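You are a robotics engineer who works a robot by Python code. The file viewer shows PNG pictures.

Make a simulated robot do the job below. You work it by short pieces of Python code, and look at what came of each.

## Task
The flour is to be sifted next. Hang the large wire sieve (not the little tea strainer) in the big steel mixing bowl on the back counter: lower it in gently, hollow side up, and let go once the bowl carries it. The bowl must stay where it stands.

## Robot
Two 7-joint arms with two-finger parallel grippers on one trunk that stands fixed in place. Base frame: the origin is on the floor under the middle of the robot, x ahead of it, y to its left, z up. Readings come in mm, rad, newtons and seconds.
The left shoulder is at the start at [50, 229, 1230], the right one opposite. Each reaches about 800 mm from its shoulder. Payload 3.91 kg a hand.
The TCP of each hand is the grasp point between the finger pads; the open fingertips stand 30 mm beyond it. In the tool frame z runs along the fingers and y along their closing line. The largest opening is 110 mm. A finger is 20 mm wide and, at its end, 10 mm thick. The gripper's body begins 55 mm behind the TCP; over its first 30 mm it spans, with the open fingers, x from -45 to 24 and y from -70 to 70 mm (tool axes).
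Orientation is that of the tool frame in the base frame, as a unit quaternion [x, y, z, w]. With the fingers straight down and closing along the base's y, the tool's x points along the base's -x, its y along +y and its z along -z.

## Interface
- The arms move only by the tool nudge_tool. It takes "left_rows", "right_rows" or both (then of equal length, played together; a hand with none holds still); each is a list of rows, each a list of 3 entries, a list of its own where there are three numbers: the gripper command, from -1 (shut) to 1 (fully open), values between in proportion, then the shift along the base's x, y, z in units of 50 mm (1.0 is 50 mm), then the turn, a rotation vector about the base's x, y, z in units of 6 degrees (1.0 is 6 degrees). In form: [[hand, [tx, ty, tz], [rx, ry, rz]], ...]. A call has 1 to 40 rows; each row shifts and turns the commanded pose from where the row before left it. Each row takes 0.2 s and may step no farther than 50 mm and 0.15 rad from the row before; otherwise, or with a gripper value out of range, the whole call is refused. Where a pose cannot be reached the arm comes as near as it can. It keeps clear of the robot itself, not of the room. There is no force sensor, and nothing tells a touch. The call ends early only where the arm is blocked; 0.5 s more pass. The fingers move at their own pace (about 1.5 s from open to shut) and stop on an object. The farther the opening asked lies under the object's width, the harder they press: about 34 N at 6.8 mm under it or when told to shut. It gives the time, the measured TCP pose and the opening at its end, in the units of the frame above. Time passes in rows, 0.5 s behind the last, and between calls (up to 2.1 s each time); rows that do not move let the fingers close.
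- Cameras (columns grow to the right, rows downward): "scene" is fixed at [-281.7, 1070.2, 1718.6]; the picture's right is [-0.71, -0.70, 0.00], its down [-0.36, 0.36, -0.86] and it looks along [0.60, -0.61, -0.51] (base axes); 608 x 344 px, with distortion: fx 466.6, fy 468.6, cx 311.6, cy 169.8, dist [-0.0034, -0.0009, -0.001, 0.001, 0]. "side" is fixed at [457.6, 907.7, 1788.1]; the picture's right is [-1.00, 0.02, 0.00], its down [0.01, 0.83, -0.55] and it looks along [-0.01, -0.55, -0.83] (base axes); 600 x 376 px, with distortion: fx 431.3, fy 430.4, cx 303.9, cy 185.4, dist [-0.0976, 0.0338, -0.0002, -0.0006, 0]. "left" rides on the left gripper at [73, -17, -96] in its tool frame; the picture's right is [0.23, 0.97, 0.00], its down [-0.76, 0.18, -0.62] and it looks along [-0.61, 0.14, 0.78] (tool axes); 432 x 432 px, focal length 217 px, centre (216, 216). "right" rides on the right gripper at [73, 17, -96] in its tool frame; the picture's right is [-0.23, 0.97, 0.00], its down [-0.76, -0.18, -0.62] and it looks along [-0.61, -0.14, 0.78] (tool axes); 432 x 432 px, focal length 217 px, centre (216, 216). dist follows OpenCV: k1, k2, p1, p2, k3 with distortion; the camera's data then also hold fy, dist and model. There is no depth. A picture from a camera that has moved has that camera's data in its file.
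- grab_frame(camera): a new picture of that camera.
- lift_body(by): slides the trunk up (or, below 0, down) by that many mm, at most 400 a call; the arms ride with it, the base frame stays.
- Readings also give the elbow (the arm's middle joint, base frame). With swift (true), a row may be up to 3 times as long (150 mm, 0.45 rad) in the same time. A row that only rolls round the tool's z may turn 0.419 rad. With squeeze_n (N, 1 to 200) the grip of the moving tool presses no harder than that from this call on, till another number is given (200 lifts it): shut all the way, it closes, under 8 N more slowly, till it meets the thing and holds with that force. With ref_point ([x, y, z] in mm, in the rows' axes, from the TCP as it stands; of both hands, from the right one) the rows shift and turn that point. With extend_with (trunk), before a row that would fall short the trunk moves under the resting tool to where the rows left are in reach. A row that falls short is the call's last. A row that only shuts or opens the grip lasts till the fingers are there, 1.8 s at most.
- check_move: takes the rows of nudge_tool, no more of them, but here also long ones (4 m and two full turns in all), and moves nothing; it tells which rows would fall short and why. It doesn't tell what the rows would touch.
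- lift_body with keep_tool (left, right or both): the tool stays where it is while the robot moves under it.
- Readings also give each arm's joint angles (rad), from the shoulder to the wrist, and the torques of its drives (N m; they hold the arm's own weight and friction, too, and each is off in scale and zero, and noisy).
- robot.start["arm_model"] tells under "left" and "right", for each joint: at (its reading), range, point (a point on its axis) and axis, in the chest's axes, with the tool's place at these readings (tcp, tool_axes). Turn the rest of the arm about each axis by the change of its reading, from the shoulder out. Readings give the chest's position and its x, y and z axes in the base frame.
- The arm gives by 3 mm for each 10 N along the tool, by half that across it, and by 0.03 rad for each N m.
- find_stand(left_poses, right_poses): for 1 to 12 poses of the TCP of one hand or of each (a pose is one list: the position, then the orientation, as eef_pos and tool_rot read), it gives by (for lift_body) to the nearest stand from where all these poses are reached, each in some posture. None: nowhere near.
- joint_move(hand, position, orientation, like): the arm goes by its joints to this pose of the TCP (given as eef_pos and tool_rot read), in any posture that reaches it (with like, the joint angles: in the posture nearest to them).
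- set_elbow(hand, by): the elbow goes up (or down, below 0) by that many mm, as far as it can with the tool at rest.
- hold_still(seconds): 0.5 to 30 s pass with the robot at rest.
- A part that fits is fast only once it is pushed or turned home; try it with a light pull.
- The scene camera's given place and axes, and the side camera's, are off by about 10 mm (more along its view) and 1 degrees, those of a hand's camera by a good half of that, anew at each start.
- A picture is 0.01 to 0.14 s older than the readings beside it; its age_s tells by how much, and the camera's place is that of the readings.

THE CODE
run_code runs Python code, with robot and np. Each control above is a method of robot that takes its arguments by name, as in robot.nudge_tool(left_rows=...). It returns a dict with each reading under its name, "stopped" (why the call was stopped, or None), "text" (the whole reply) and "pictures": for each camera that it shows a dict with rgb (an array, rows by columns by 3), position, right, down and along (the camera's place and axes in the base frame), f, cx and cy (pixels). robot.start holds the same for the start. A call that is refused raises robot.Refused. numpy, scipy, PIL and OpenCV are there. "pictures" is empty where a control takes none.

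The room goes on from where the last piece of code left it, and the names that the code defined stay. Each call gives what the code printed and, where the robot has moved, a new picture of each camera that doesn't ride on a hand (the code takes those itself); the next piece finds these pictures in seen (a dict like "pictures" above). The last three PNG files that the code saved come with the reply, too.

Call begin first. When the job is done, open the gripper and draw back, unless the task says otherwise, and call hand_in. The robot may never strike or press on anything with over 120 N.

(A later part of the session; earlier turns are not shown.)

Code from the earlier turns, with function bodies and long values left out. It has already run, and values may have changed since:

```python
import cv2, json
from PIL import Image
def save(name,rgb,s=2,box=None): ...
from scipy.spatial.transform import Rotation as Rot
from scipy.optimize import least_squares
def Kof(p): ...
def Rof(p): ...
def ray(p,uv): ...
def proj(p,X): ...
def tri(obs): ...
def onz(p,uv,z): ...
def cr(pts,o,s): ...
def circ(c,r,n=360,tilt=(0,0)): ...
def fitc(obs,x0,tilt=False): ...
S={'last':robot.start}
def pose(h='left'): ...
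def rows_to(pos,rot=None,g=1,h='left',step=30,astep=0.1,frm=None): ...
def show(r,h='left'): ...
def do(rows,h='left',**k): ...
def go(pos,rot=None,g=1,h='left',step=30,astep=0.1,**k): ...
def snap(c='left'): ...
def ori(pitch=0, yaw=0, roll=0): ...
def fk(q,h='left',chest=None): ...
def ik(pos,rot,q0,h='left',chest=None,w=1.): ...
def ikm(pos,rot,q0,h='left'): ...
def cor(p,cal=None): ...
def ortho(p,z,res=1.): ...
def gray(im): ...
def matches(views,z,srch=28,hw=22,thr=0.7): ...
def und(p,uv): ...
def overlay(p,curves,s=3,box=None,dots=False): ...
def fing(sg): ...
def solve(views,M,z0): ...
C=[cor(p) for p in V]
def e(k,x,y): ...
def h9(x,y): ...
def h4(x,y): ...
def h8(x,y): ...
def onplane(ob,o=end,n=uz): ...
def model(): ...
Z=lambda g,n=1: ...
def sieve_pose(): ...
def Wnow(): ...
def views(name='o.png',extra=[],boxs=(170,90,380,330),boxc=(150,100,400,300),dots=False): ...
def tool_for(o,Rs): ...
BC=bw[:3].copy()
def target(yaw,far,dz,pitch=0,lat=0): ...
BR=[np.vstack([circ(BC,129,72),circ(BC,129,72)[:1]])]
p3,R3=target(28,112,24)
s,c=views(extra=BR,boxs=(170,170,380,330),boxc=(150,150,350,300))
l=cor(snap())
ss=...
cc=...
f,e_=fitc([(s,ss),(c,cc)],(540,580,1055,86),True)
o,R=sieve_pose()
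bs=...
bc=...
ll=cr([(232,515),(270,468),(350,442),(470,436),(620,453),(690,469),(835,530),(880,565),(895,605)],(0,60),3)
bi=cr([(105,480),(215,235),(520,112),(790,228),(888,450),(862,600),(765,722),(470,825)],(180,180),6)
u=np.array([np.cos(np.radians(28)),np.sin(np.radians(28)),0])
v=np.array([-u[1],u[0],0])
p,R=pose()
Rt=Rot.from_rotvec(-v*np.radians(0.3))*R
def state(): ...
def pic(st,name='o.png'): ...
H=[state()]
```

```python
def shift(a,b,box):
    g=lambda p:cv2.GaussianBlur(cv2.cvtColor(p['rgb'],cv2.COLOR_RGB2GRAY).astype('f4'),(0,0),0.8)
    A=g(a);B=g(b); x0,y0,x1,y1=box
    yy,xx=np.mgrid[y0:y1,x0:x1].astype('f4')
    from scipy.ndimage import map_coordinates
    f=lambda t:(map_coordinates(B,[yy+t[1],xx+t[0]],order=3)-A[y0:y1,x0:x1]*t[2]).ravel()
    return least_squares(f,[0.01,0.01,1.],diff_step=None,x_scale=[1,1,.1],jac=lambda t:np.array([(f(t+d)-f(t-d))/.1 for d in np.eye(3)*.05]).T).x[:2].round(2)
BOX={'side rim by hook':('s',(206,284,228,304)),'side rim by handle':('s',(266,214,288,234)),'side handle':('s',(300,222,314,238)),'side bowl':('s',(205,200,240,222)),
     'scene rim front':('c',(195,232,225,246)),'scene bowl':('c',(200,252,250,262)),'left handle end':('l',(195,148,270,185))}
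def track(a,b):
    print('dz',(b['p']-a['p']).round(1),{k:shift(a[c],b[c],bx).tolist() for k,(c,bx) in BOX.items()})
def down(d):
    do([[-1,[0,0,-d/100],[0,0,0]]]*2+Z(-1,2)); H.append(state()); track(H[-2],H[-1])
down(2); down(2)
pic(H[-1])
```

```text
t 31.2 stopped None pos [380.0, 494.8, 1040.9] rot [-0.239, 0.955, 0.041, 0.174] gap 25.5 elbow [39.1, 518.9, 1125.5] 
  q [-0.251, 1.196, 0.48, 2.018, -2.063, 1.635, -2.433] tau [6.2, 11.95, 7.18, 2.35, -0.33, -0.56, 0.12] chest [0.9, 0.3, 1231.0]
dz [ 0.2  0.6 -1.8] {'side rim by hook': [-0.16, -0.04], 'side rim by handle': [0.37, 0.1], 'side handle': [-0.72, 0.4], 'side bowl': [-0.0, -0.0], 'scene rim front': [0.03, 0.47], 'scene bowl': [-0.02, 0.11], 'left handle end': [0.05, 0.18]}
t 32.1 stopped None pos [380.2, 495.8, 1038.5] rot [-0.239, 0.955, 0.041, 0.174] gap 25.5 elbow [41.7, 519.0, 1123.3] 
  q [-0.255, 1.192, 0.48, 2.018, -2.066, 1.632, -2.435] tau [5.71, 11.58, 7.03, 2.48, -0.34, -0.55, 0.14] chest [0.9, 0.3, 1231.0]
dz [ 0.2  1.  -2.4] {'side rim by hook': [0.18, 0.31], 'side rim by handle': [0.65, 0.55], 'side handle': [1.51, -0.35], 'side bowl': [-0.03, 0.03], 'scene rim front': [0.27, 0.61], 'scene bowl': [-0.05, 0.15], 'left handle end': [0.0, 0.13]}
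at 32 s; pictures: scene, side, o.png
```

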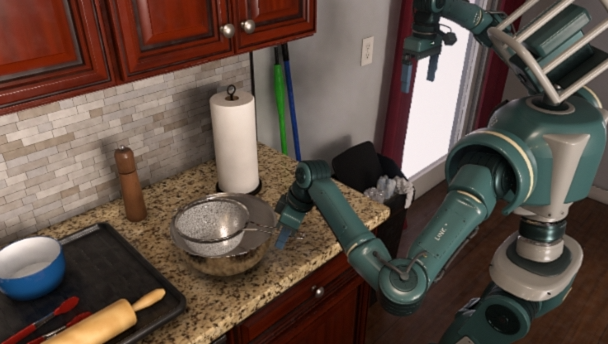

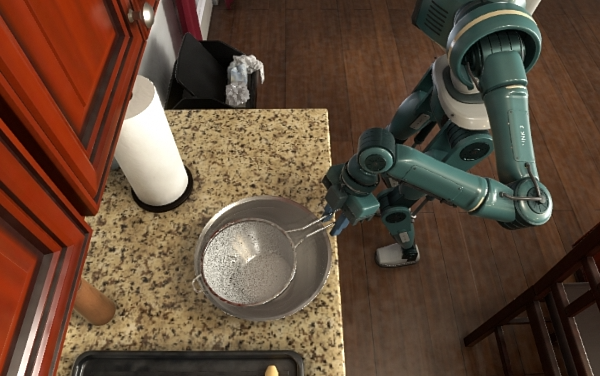

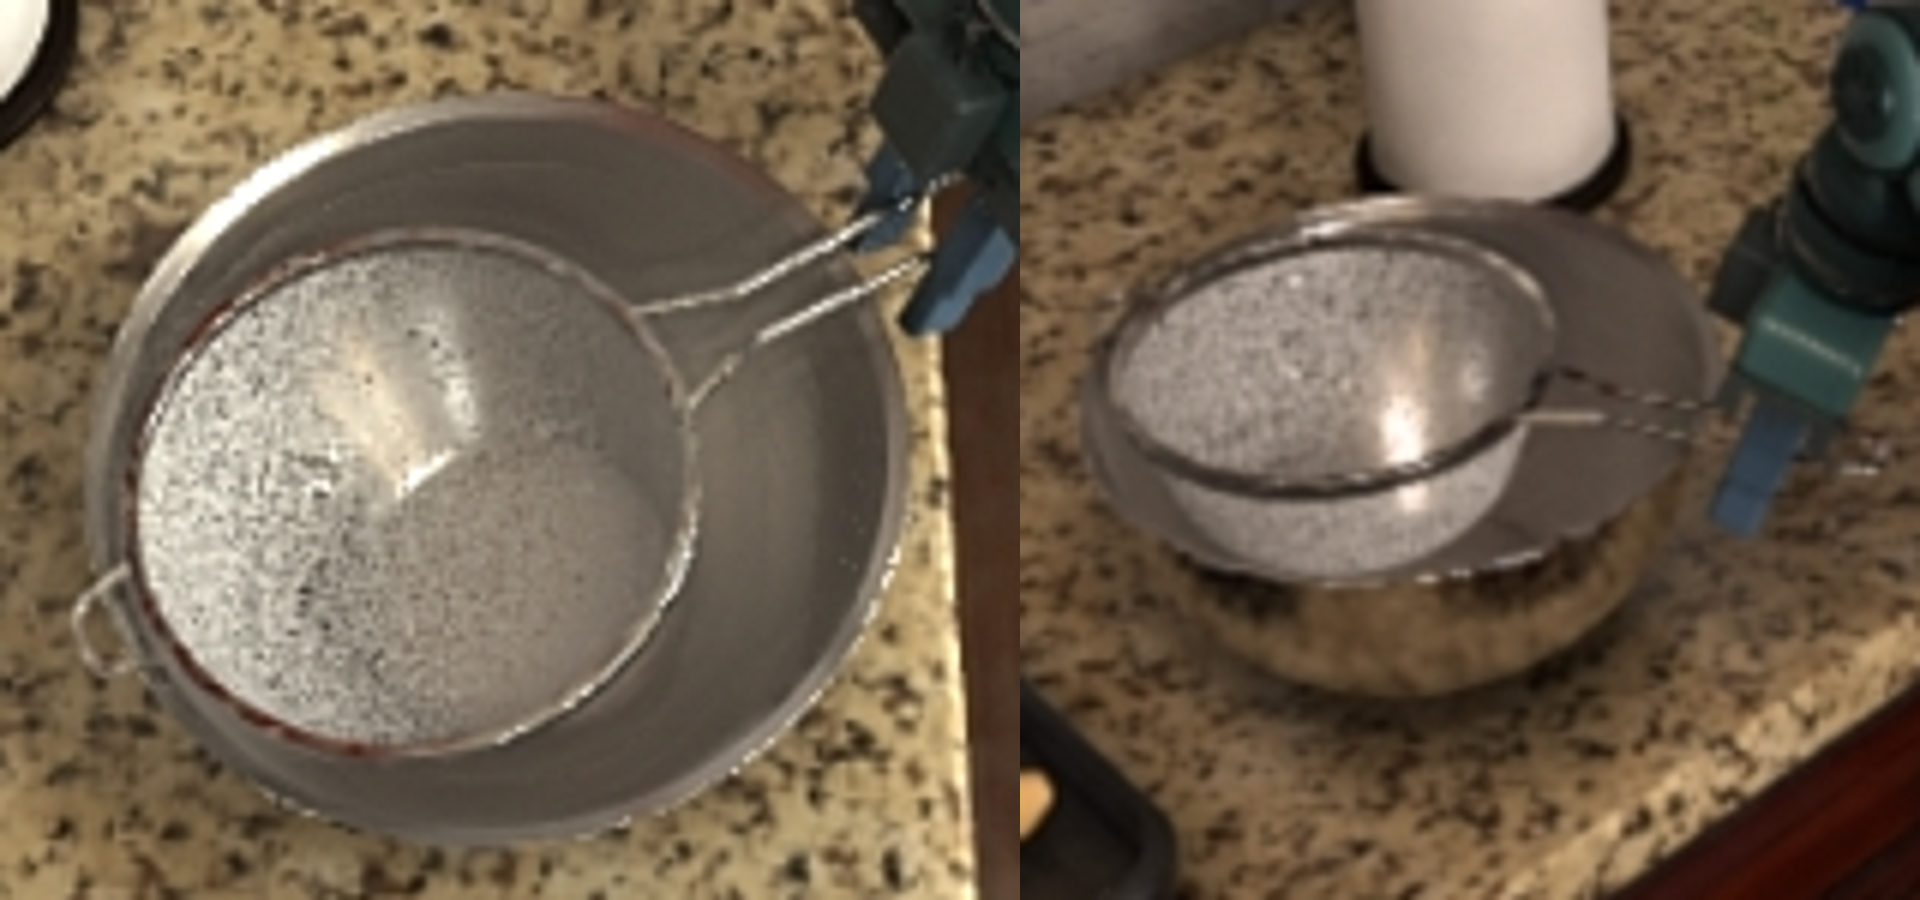

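```python
def rimrow(st):
    g=cv2.cvtColor(st['l']['rgb'],cv2.COLOR_RGB2GRAY).astype('f4')
    out=[]
    for cols in [(202,216),(140,156)]:
        pr=np.mean([np.interp(np.arange(205,245)+(x-cols[0])*(0.14 if cols[0]>200 else 0),np.arange(432),g[:,x]) for x in range(*cols)],0)
        d=np.diff(pr); k=d.argmax(); w=np.clip(d[k-1:k+2],0,None); out.append(round(float(205+.5+(w*np.arange(k-1,k+2)).sum()/w.sum()),2))
    return out
down(1.5)
for st in H: print(st['p'],rimrow(st))
Image.fromarray(np.vstack([np.hstack([overlay(st['s'],[],10,(186,262,226,302)) for st in H]),np.hstack([overlay(st['c'],[],10,(166,196,206,236)) for st in H]),np.hstack([overlay(st['l'],[],5,(175,170,255,260)) for st in H])])).save('o.png')
```

```text
t 33.0 stopped None pos [380.0, 493.9, 1038.7] rot [-0.239, 0.954, 0.04, 0.175] gap 25.5 elbow [38.3, 517.7, 1119.4] 
  q [-0.258, 1.187, 0.482, 2.019, -2.072, 1.628, -2.436] tau [4.67, 10.6, 6.19, 2.25, -0.23, -0.36, 0.13] chest [0.8, 0.2, 1231.0]
dz [-0.2 -1.9  0.2] {'side rim by hook': [0.14, 0.01], 'side rim by handle': [-0.01, 0.03], 'side handle': [-0.63, 0.52], 'side bowl': [0.02, -0.03], 'scene rim front': [0.07, 0.18], 'scene bowl': [0.22, 0.05], 'left handle end': [0.03, 0.04]}
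[ 379.8  494.2 1042.7] [227.16, 221.26]
[ 380.   494.8 1040.9] [229.52, 223.99]
[ 380.2  495.8 1038.5] [231.55, 225.88]
[ 380.   493.9 1038.7] [232.34, 226.54]
at 33 s; pictures: scene, side, o.png
```

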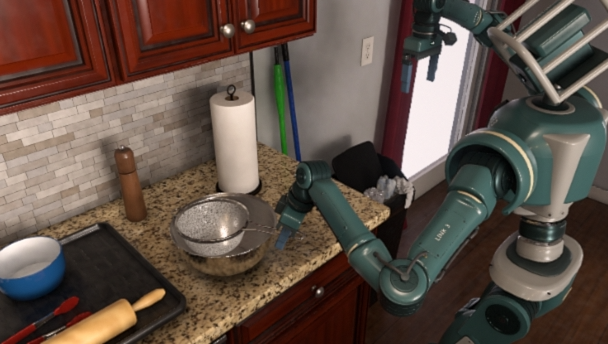

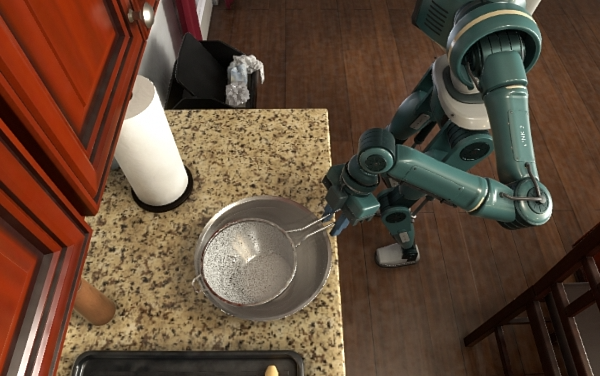

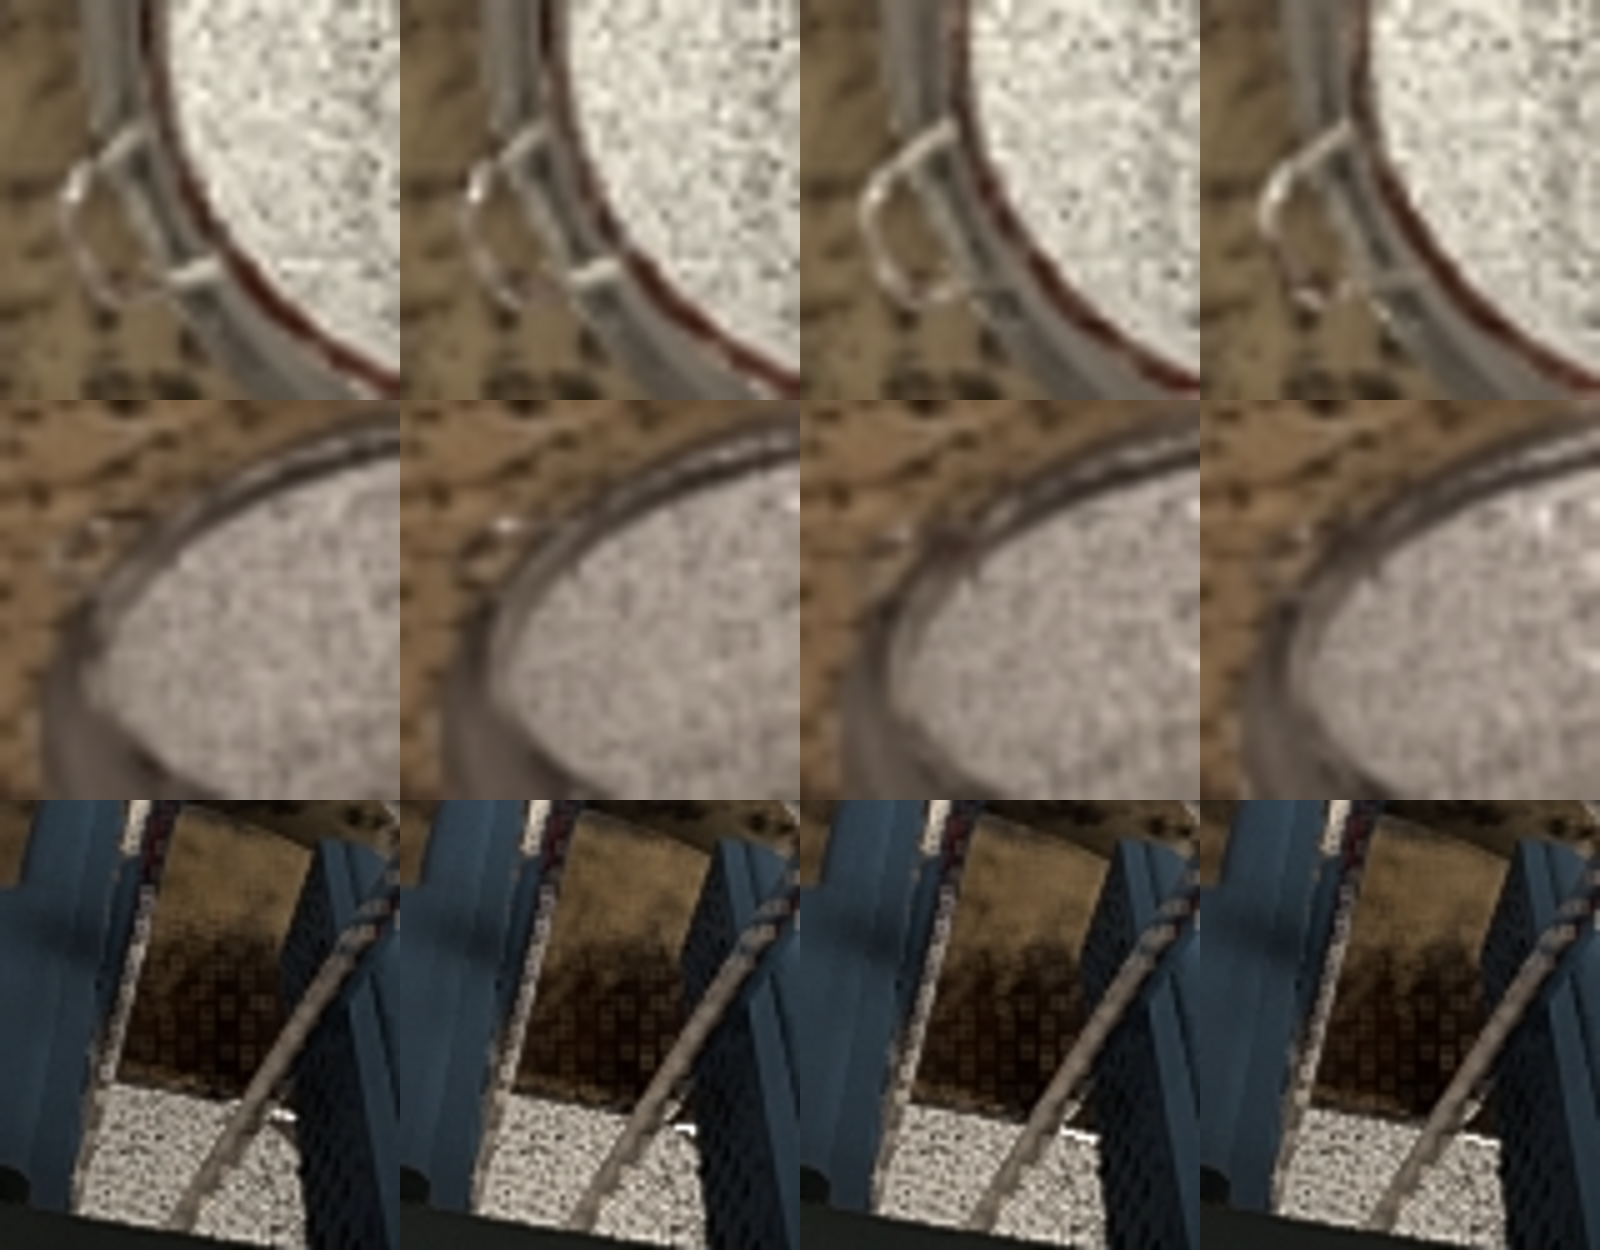

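```python
do(Z(-0.55,1)+Z(-0.45,2)+Z(-0.3,2)+Z(0.1,3))
H.append(state()); track(H[-2],H[-1]); pic(H[-1])
Image.fromarray(overlay(H[-1]['l'],[],4,(60,120,320,290))).save('o3.png')
```

```text
t 35.4 stopped None pos [380.0, 495.8, 1036.8] rot [-0.239, 0.954, 0.04, 0.175] gap 60.7 elbow [38.3, 517.7, 1119.4] 
  q [-0.258, 1.187, 0.48, 2.018, -2.072, 1.627, -2.436] tau [5.14, 10.88, 6.32, 2.16, -0.17, -0.41, 0.14] chest [0.8, 0.2, 1231.0]
dz [ 0.   1.9 -1.9] {'side rim by hook': [0.01, 0.17], 'side rim by handle': [0.5, 0.14], 'side handle': [-0.41, 0.19], 'side bowl': [0.02, -0.01], 'scene rim front': [-0.11, 0.54], 'scene bowl': [-0.22, 0.04], 'left handle end': [-0.28, 0.44]}
at 35 s; pictures: scene, side, o.png, o3.png
```

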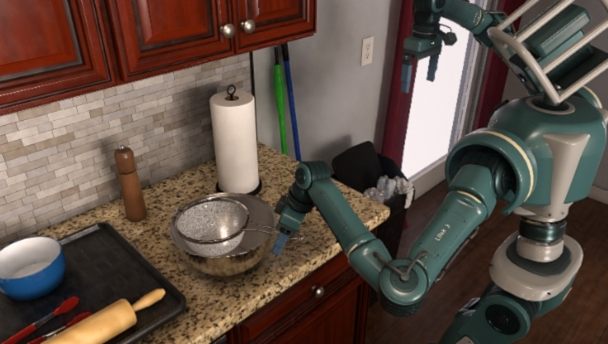

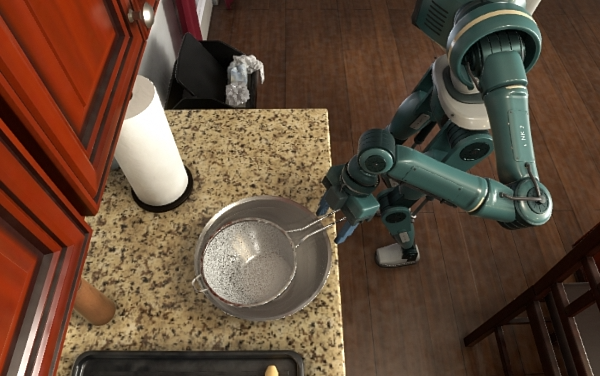

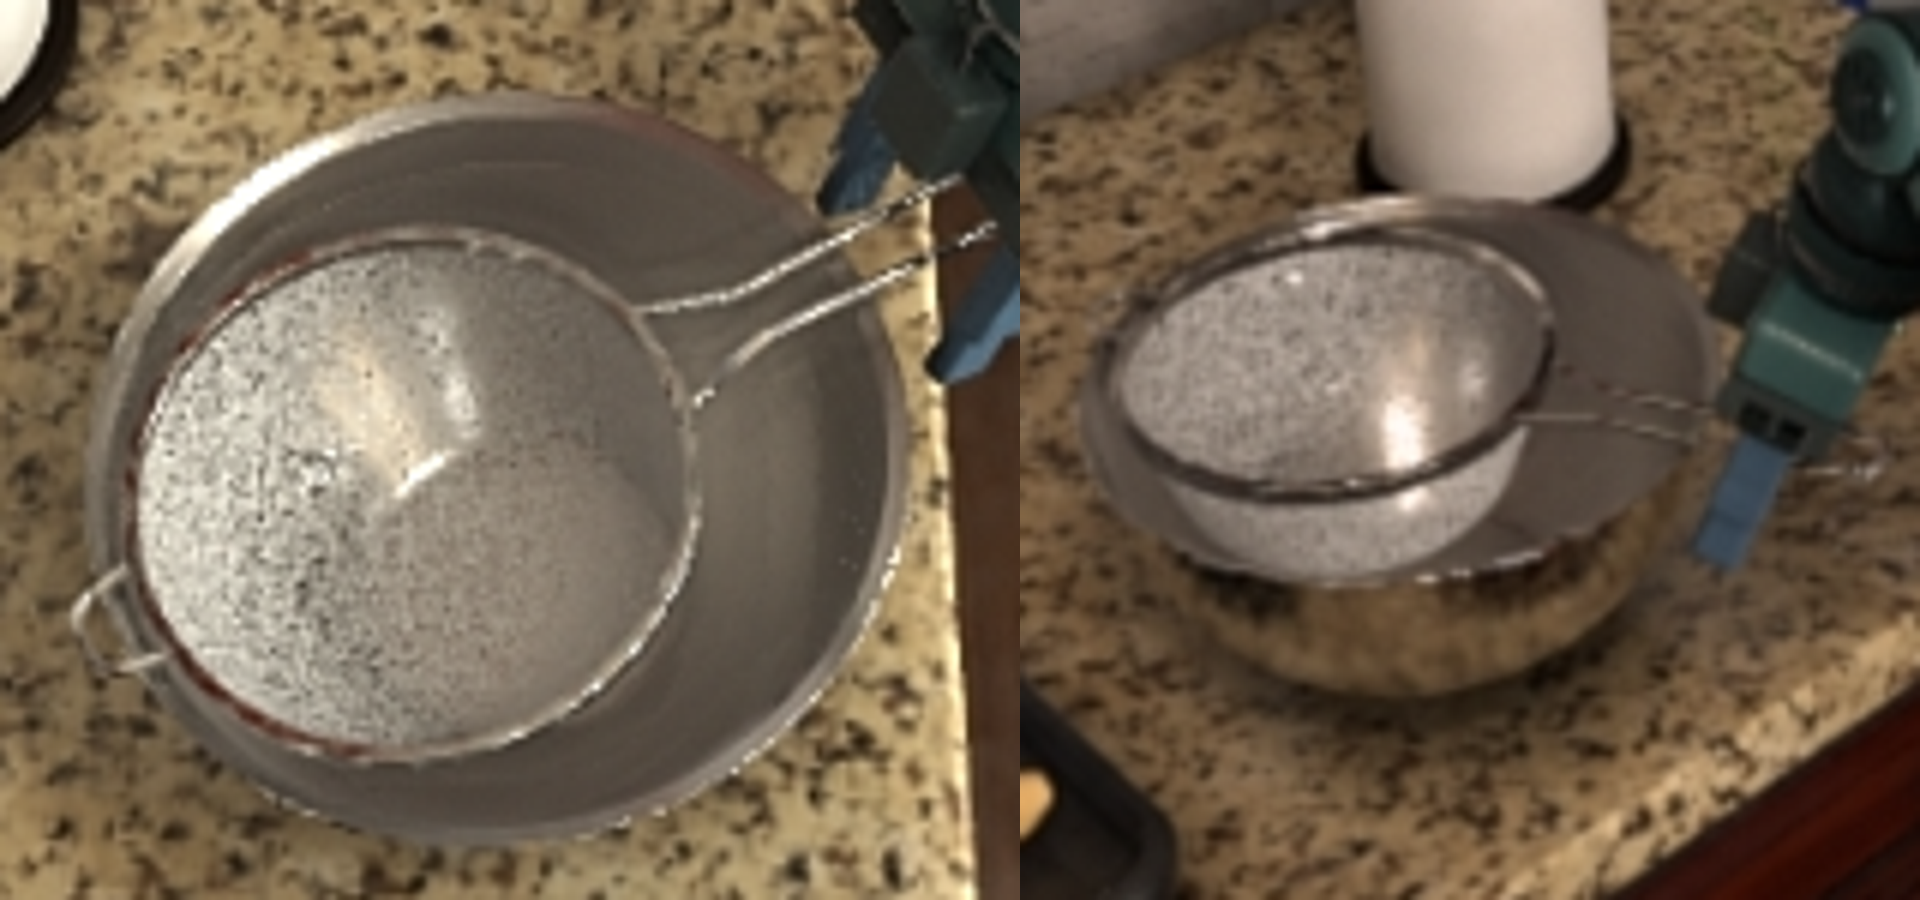

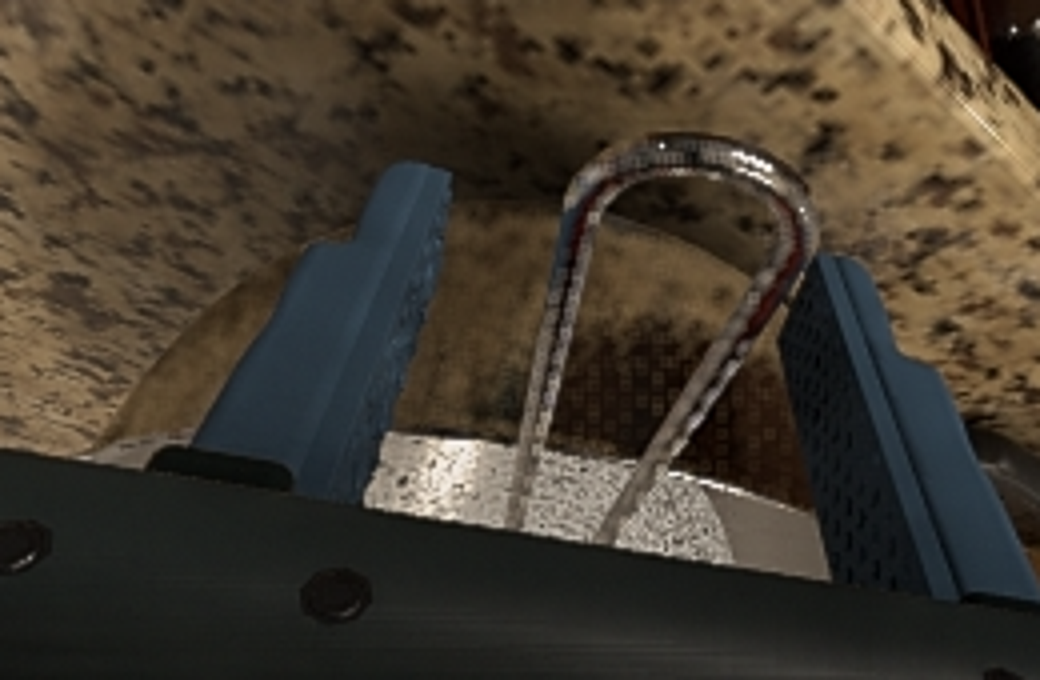

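```python
p,R=pose()
pa=p-R.apply([0,0,70]); pb=np.array([345,440,1210.]); Rb=ori(15,28)
rows=rows_to(pa,R,g=0.1,step=10)+rows_to(pb,Rb,g=1,frm=(pa,R),step=20)
t=robot.check_move(left_rows=rows)['text']; print(t)
if t.startswith('every'):
    do(rows+Z(1,3))
    A=state(); S['last']=robot.hold_still(seconds=4); B=state()
    BOX.pop('left handle end'); track(A,B)
    for k,(cam,bx) in {'bowl side':('s',(205,200,240,222)),'bowl side2':('s',(300,280,335,312)),'bowl scene':('c',(195,255,255,280)),'towel':('c',(210,88,258,120)),'mill':('c',(110,145,150,220))}.items():
        print(k,shift(C[1] if cam=='s' else C[0],B[cam],bx))
    pic(B); Image.fromarray(overlay(B['l'],BR,3,(0,0,432,320),True)).save('o3.png')
```

```text
every row is in reach
t 38.9 stopped None pos [345.4, 440.3, 1210.3] rot [-0.24, 0.962, 0.032, 0.126] gap 110.1 elbow [70.6, 539.5, 1251.4] 
  q [-0.119, 1.602, 0.684, 2.032, -1.504, 1.913, -2.201] tau [4.93, 10.57, 5.86, -0.73, -0.22, -0.29, 0.11] chest [-0.3, -0.1, 1229.1]
dz [ 0.   0.1 -0.3] {'side rim by hook': [0.0, 0.0], 'side rim by handle': [0.01, 0.0], 'side handle': [-0.01, 0.01], 'side bowl': [0.01, -0.0], 'scene rim front': [0.0, 0.0], 'scene bowl': [0.0, -0.0]}
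bowl side [ 0.07 -0.07]
bowl side2 [-0.    0.02]
bowl scene [-0.09  0.13]
towel [ 0.06 -0.12]
mill [ 0.08 -0.07]
at 43 s; pictures: scene, side, o.png, o3.png
```

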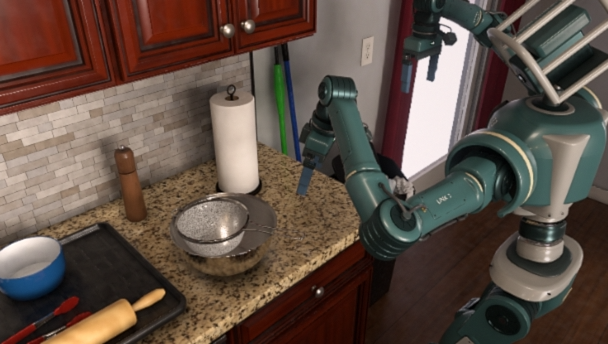

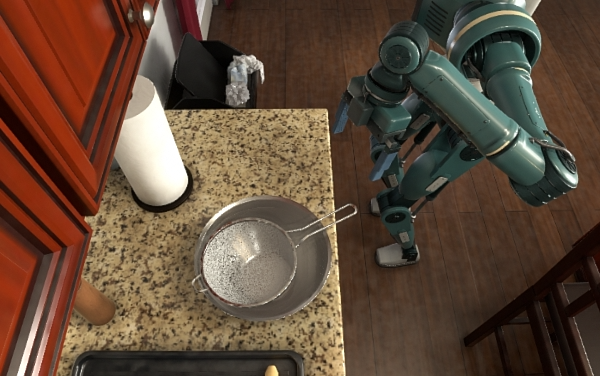

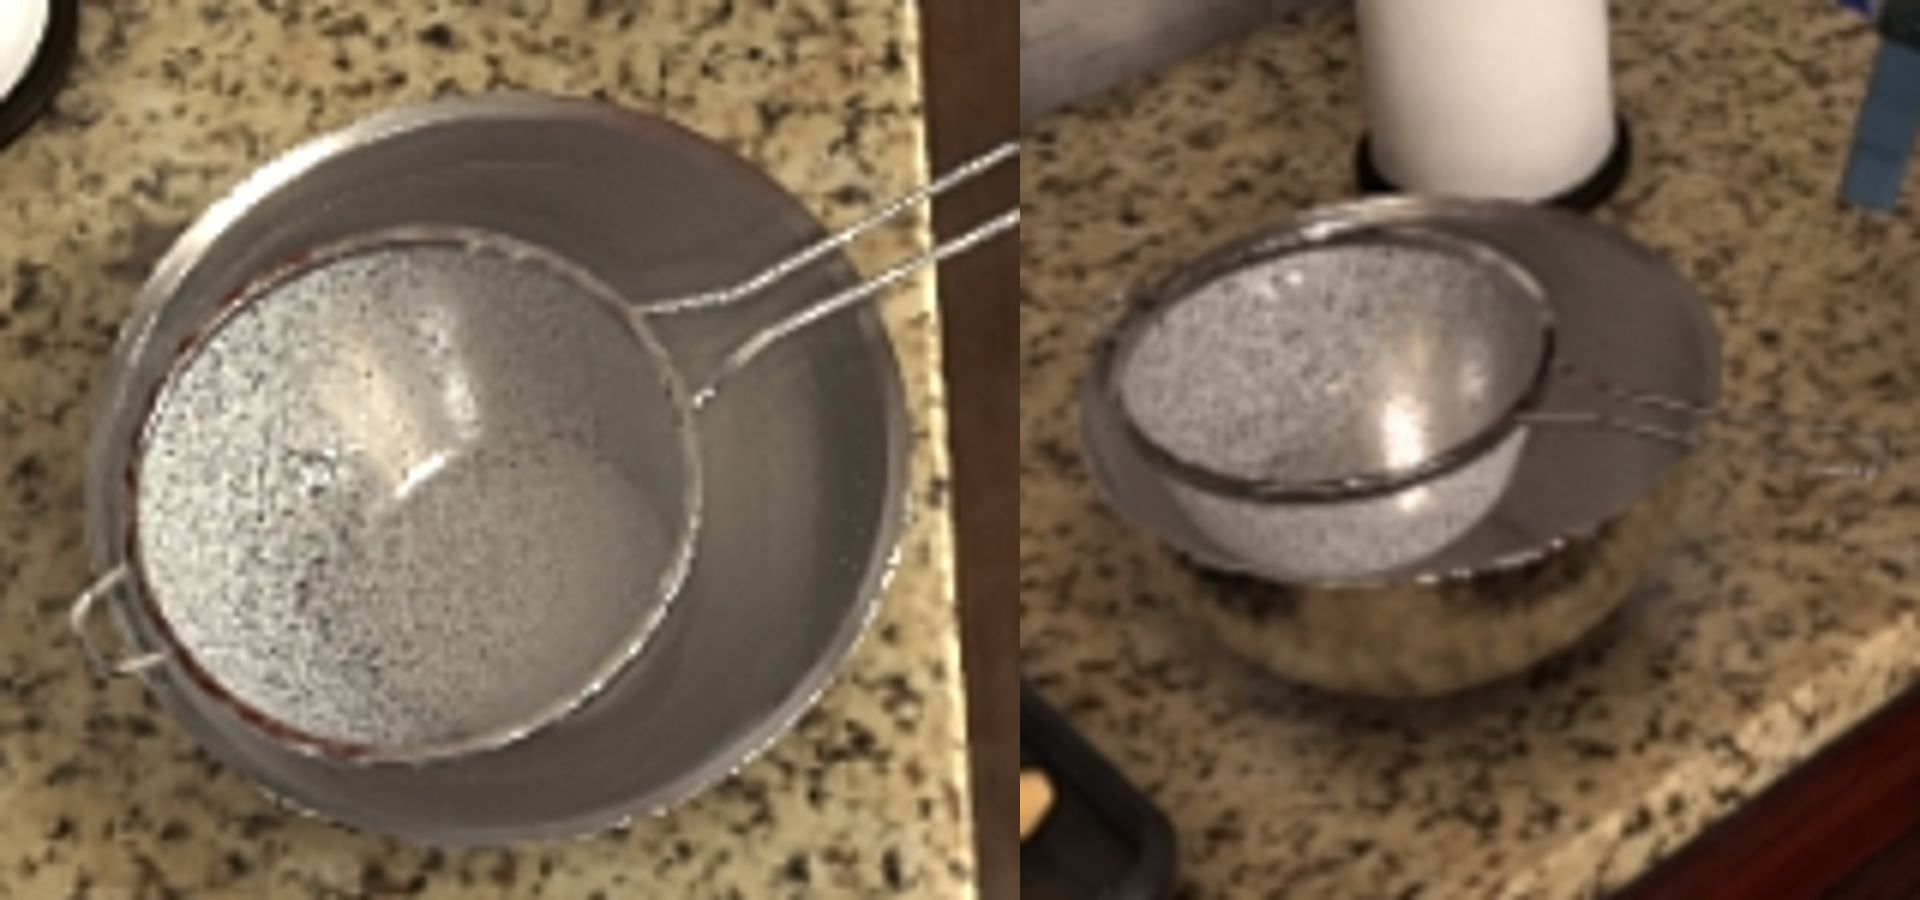

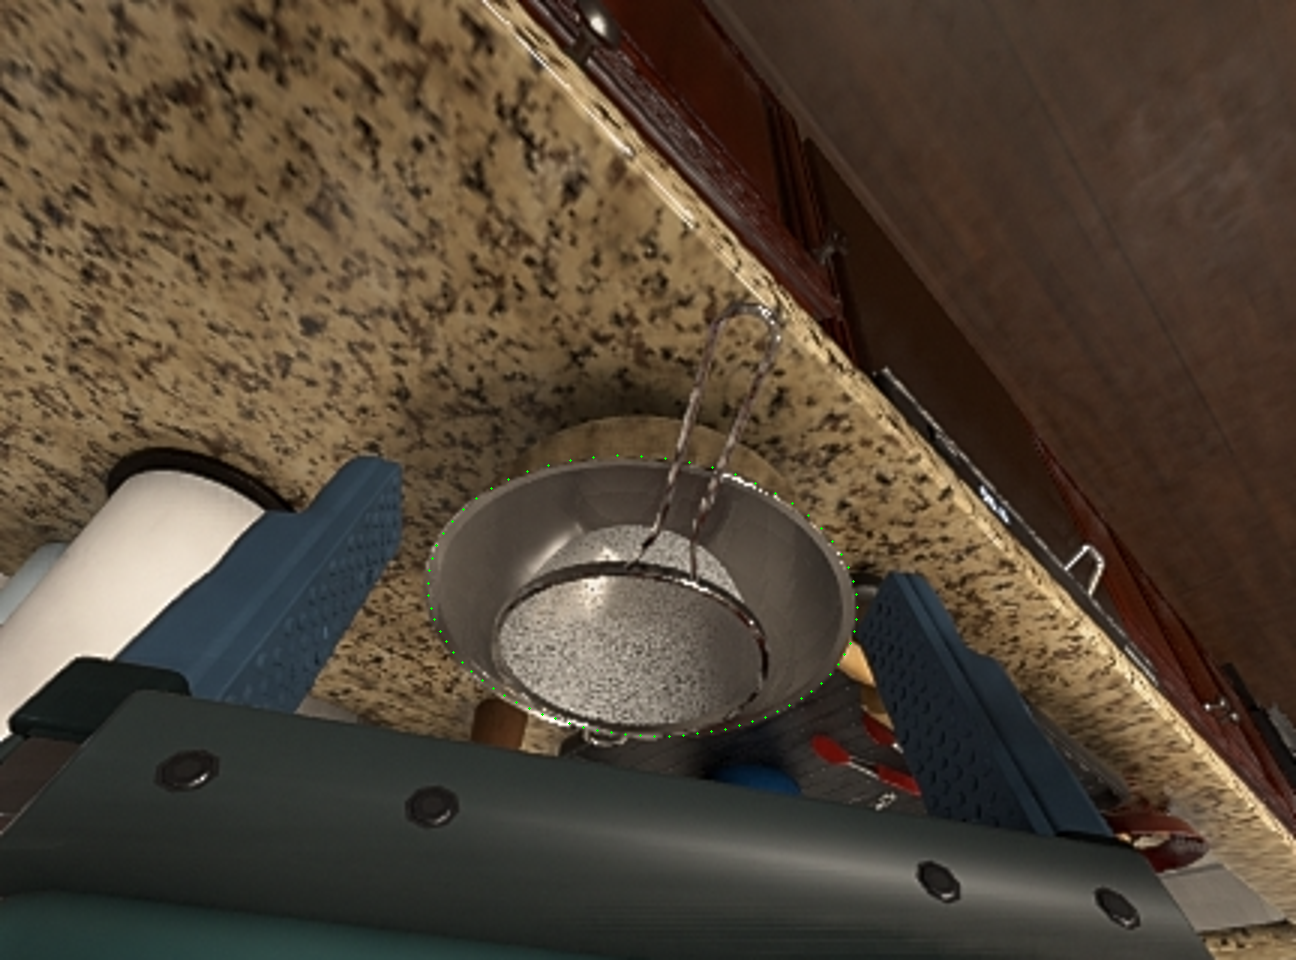

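Request:
hand_in()

```text
Handed in.
```

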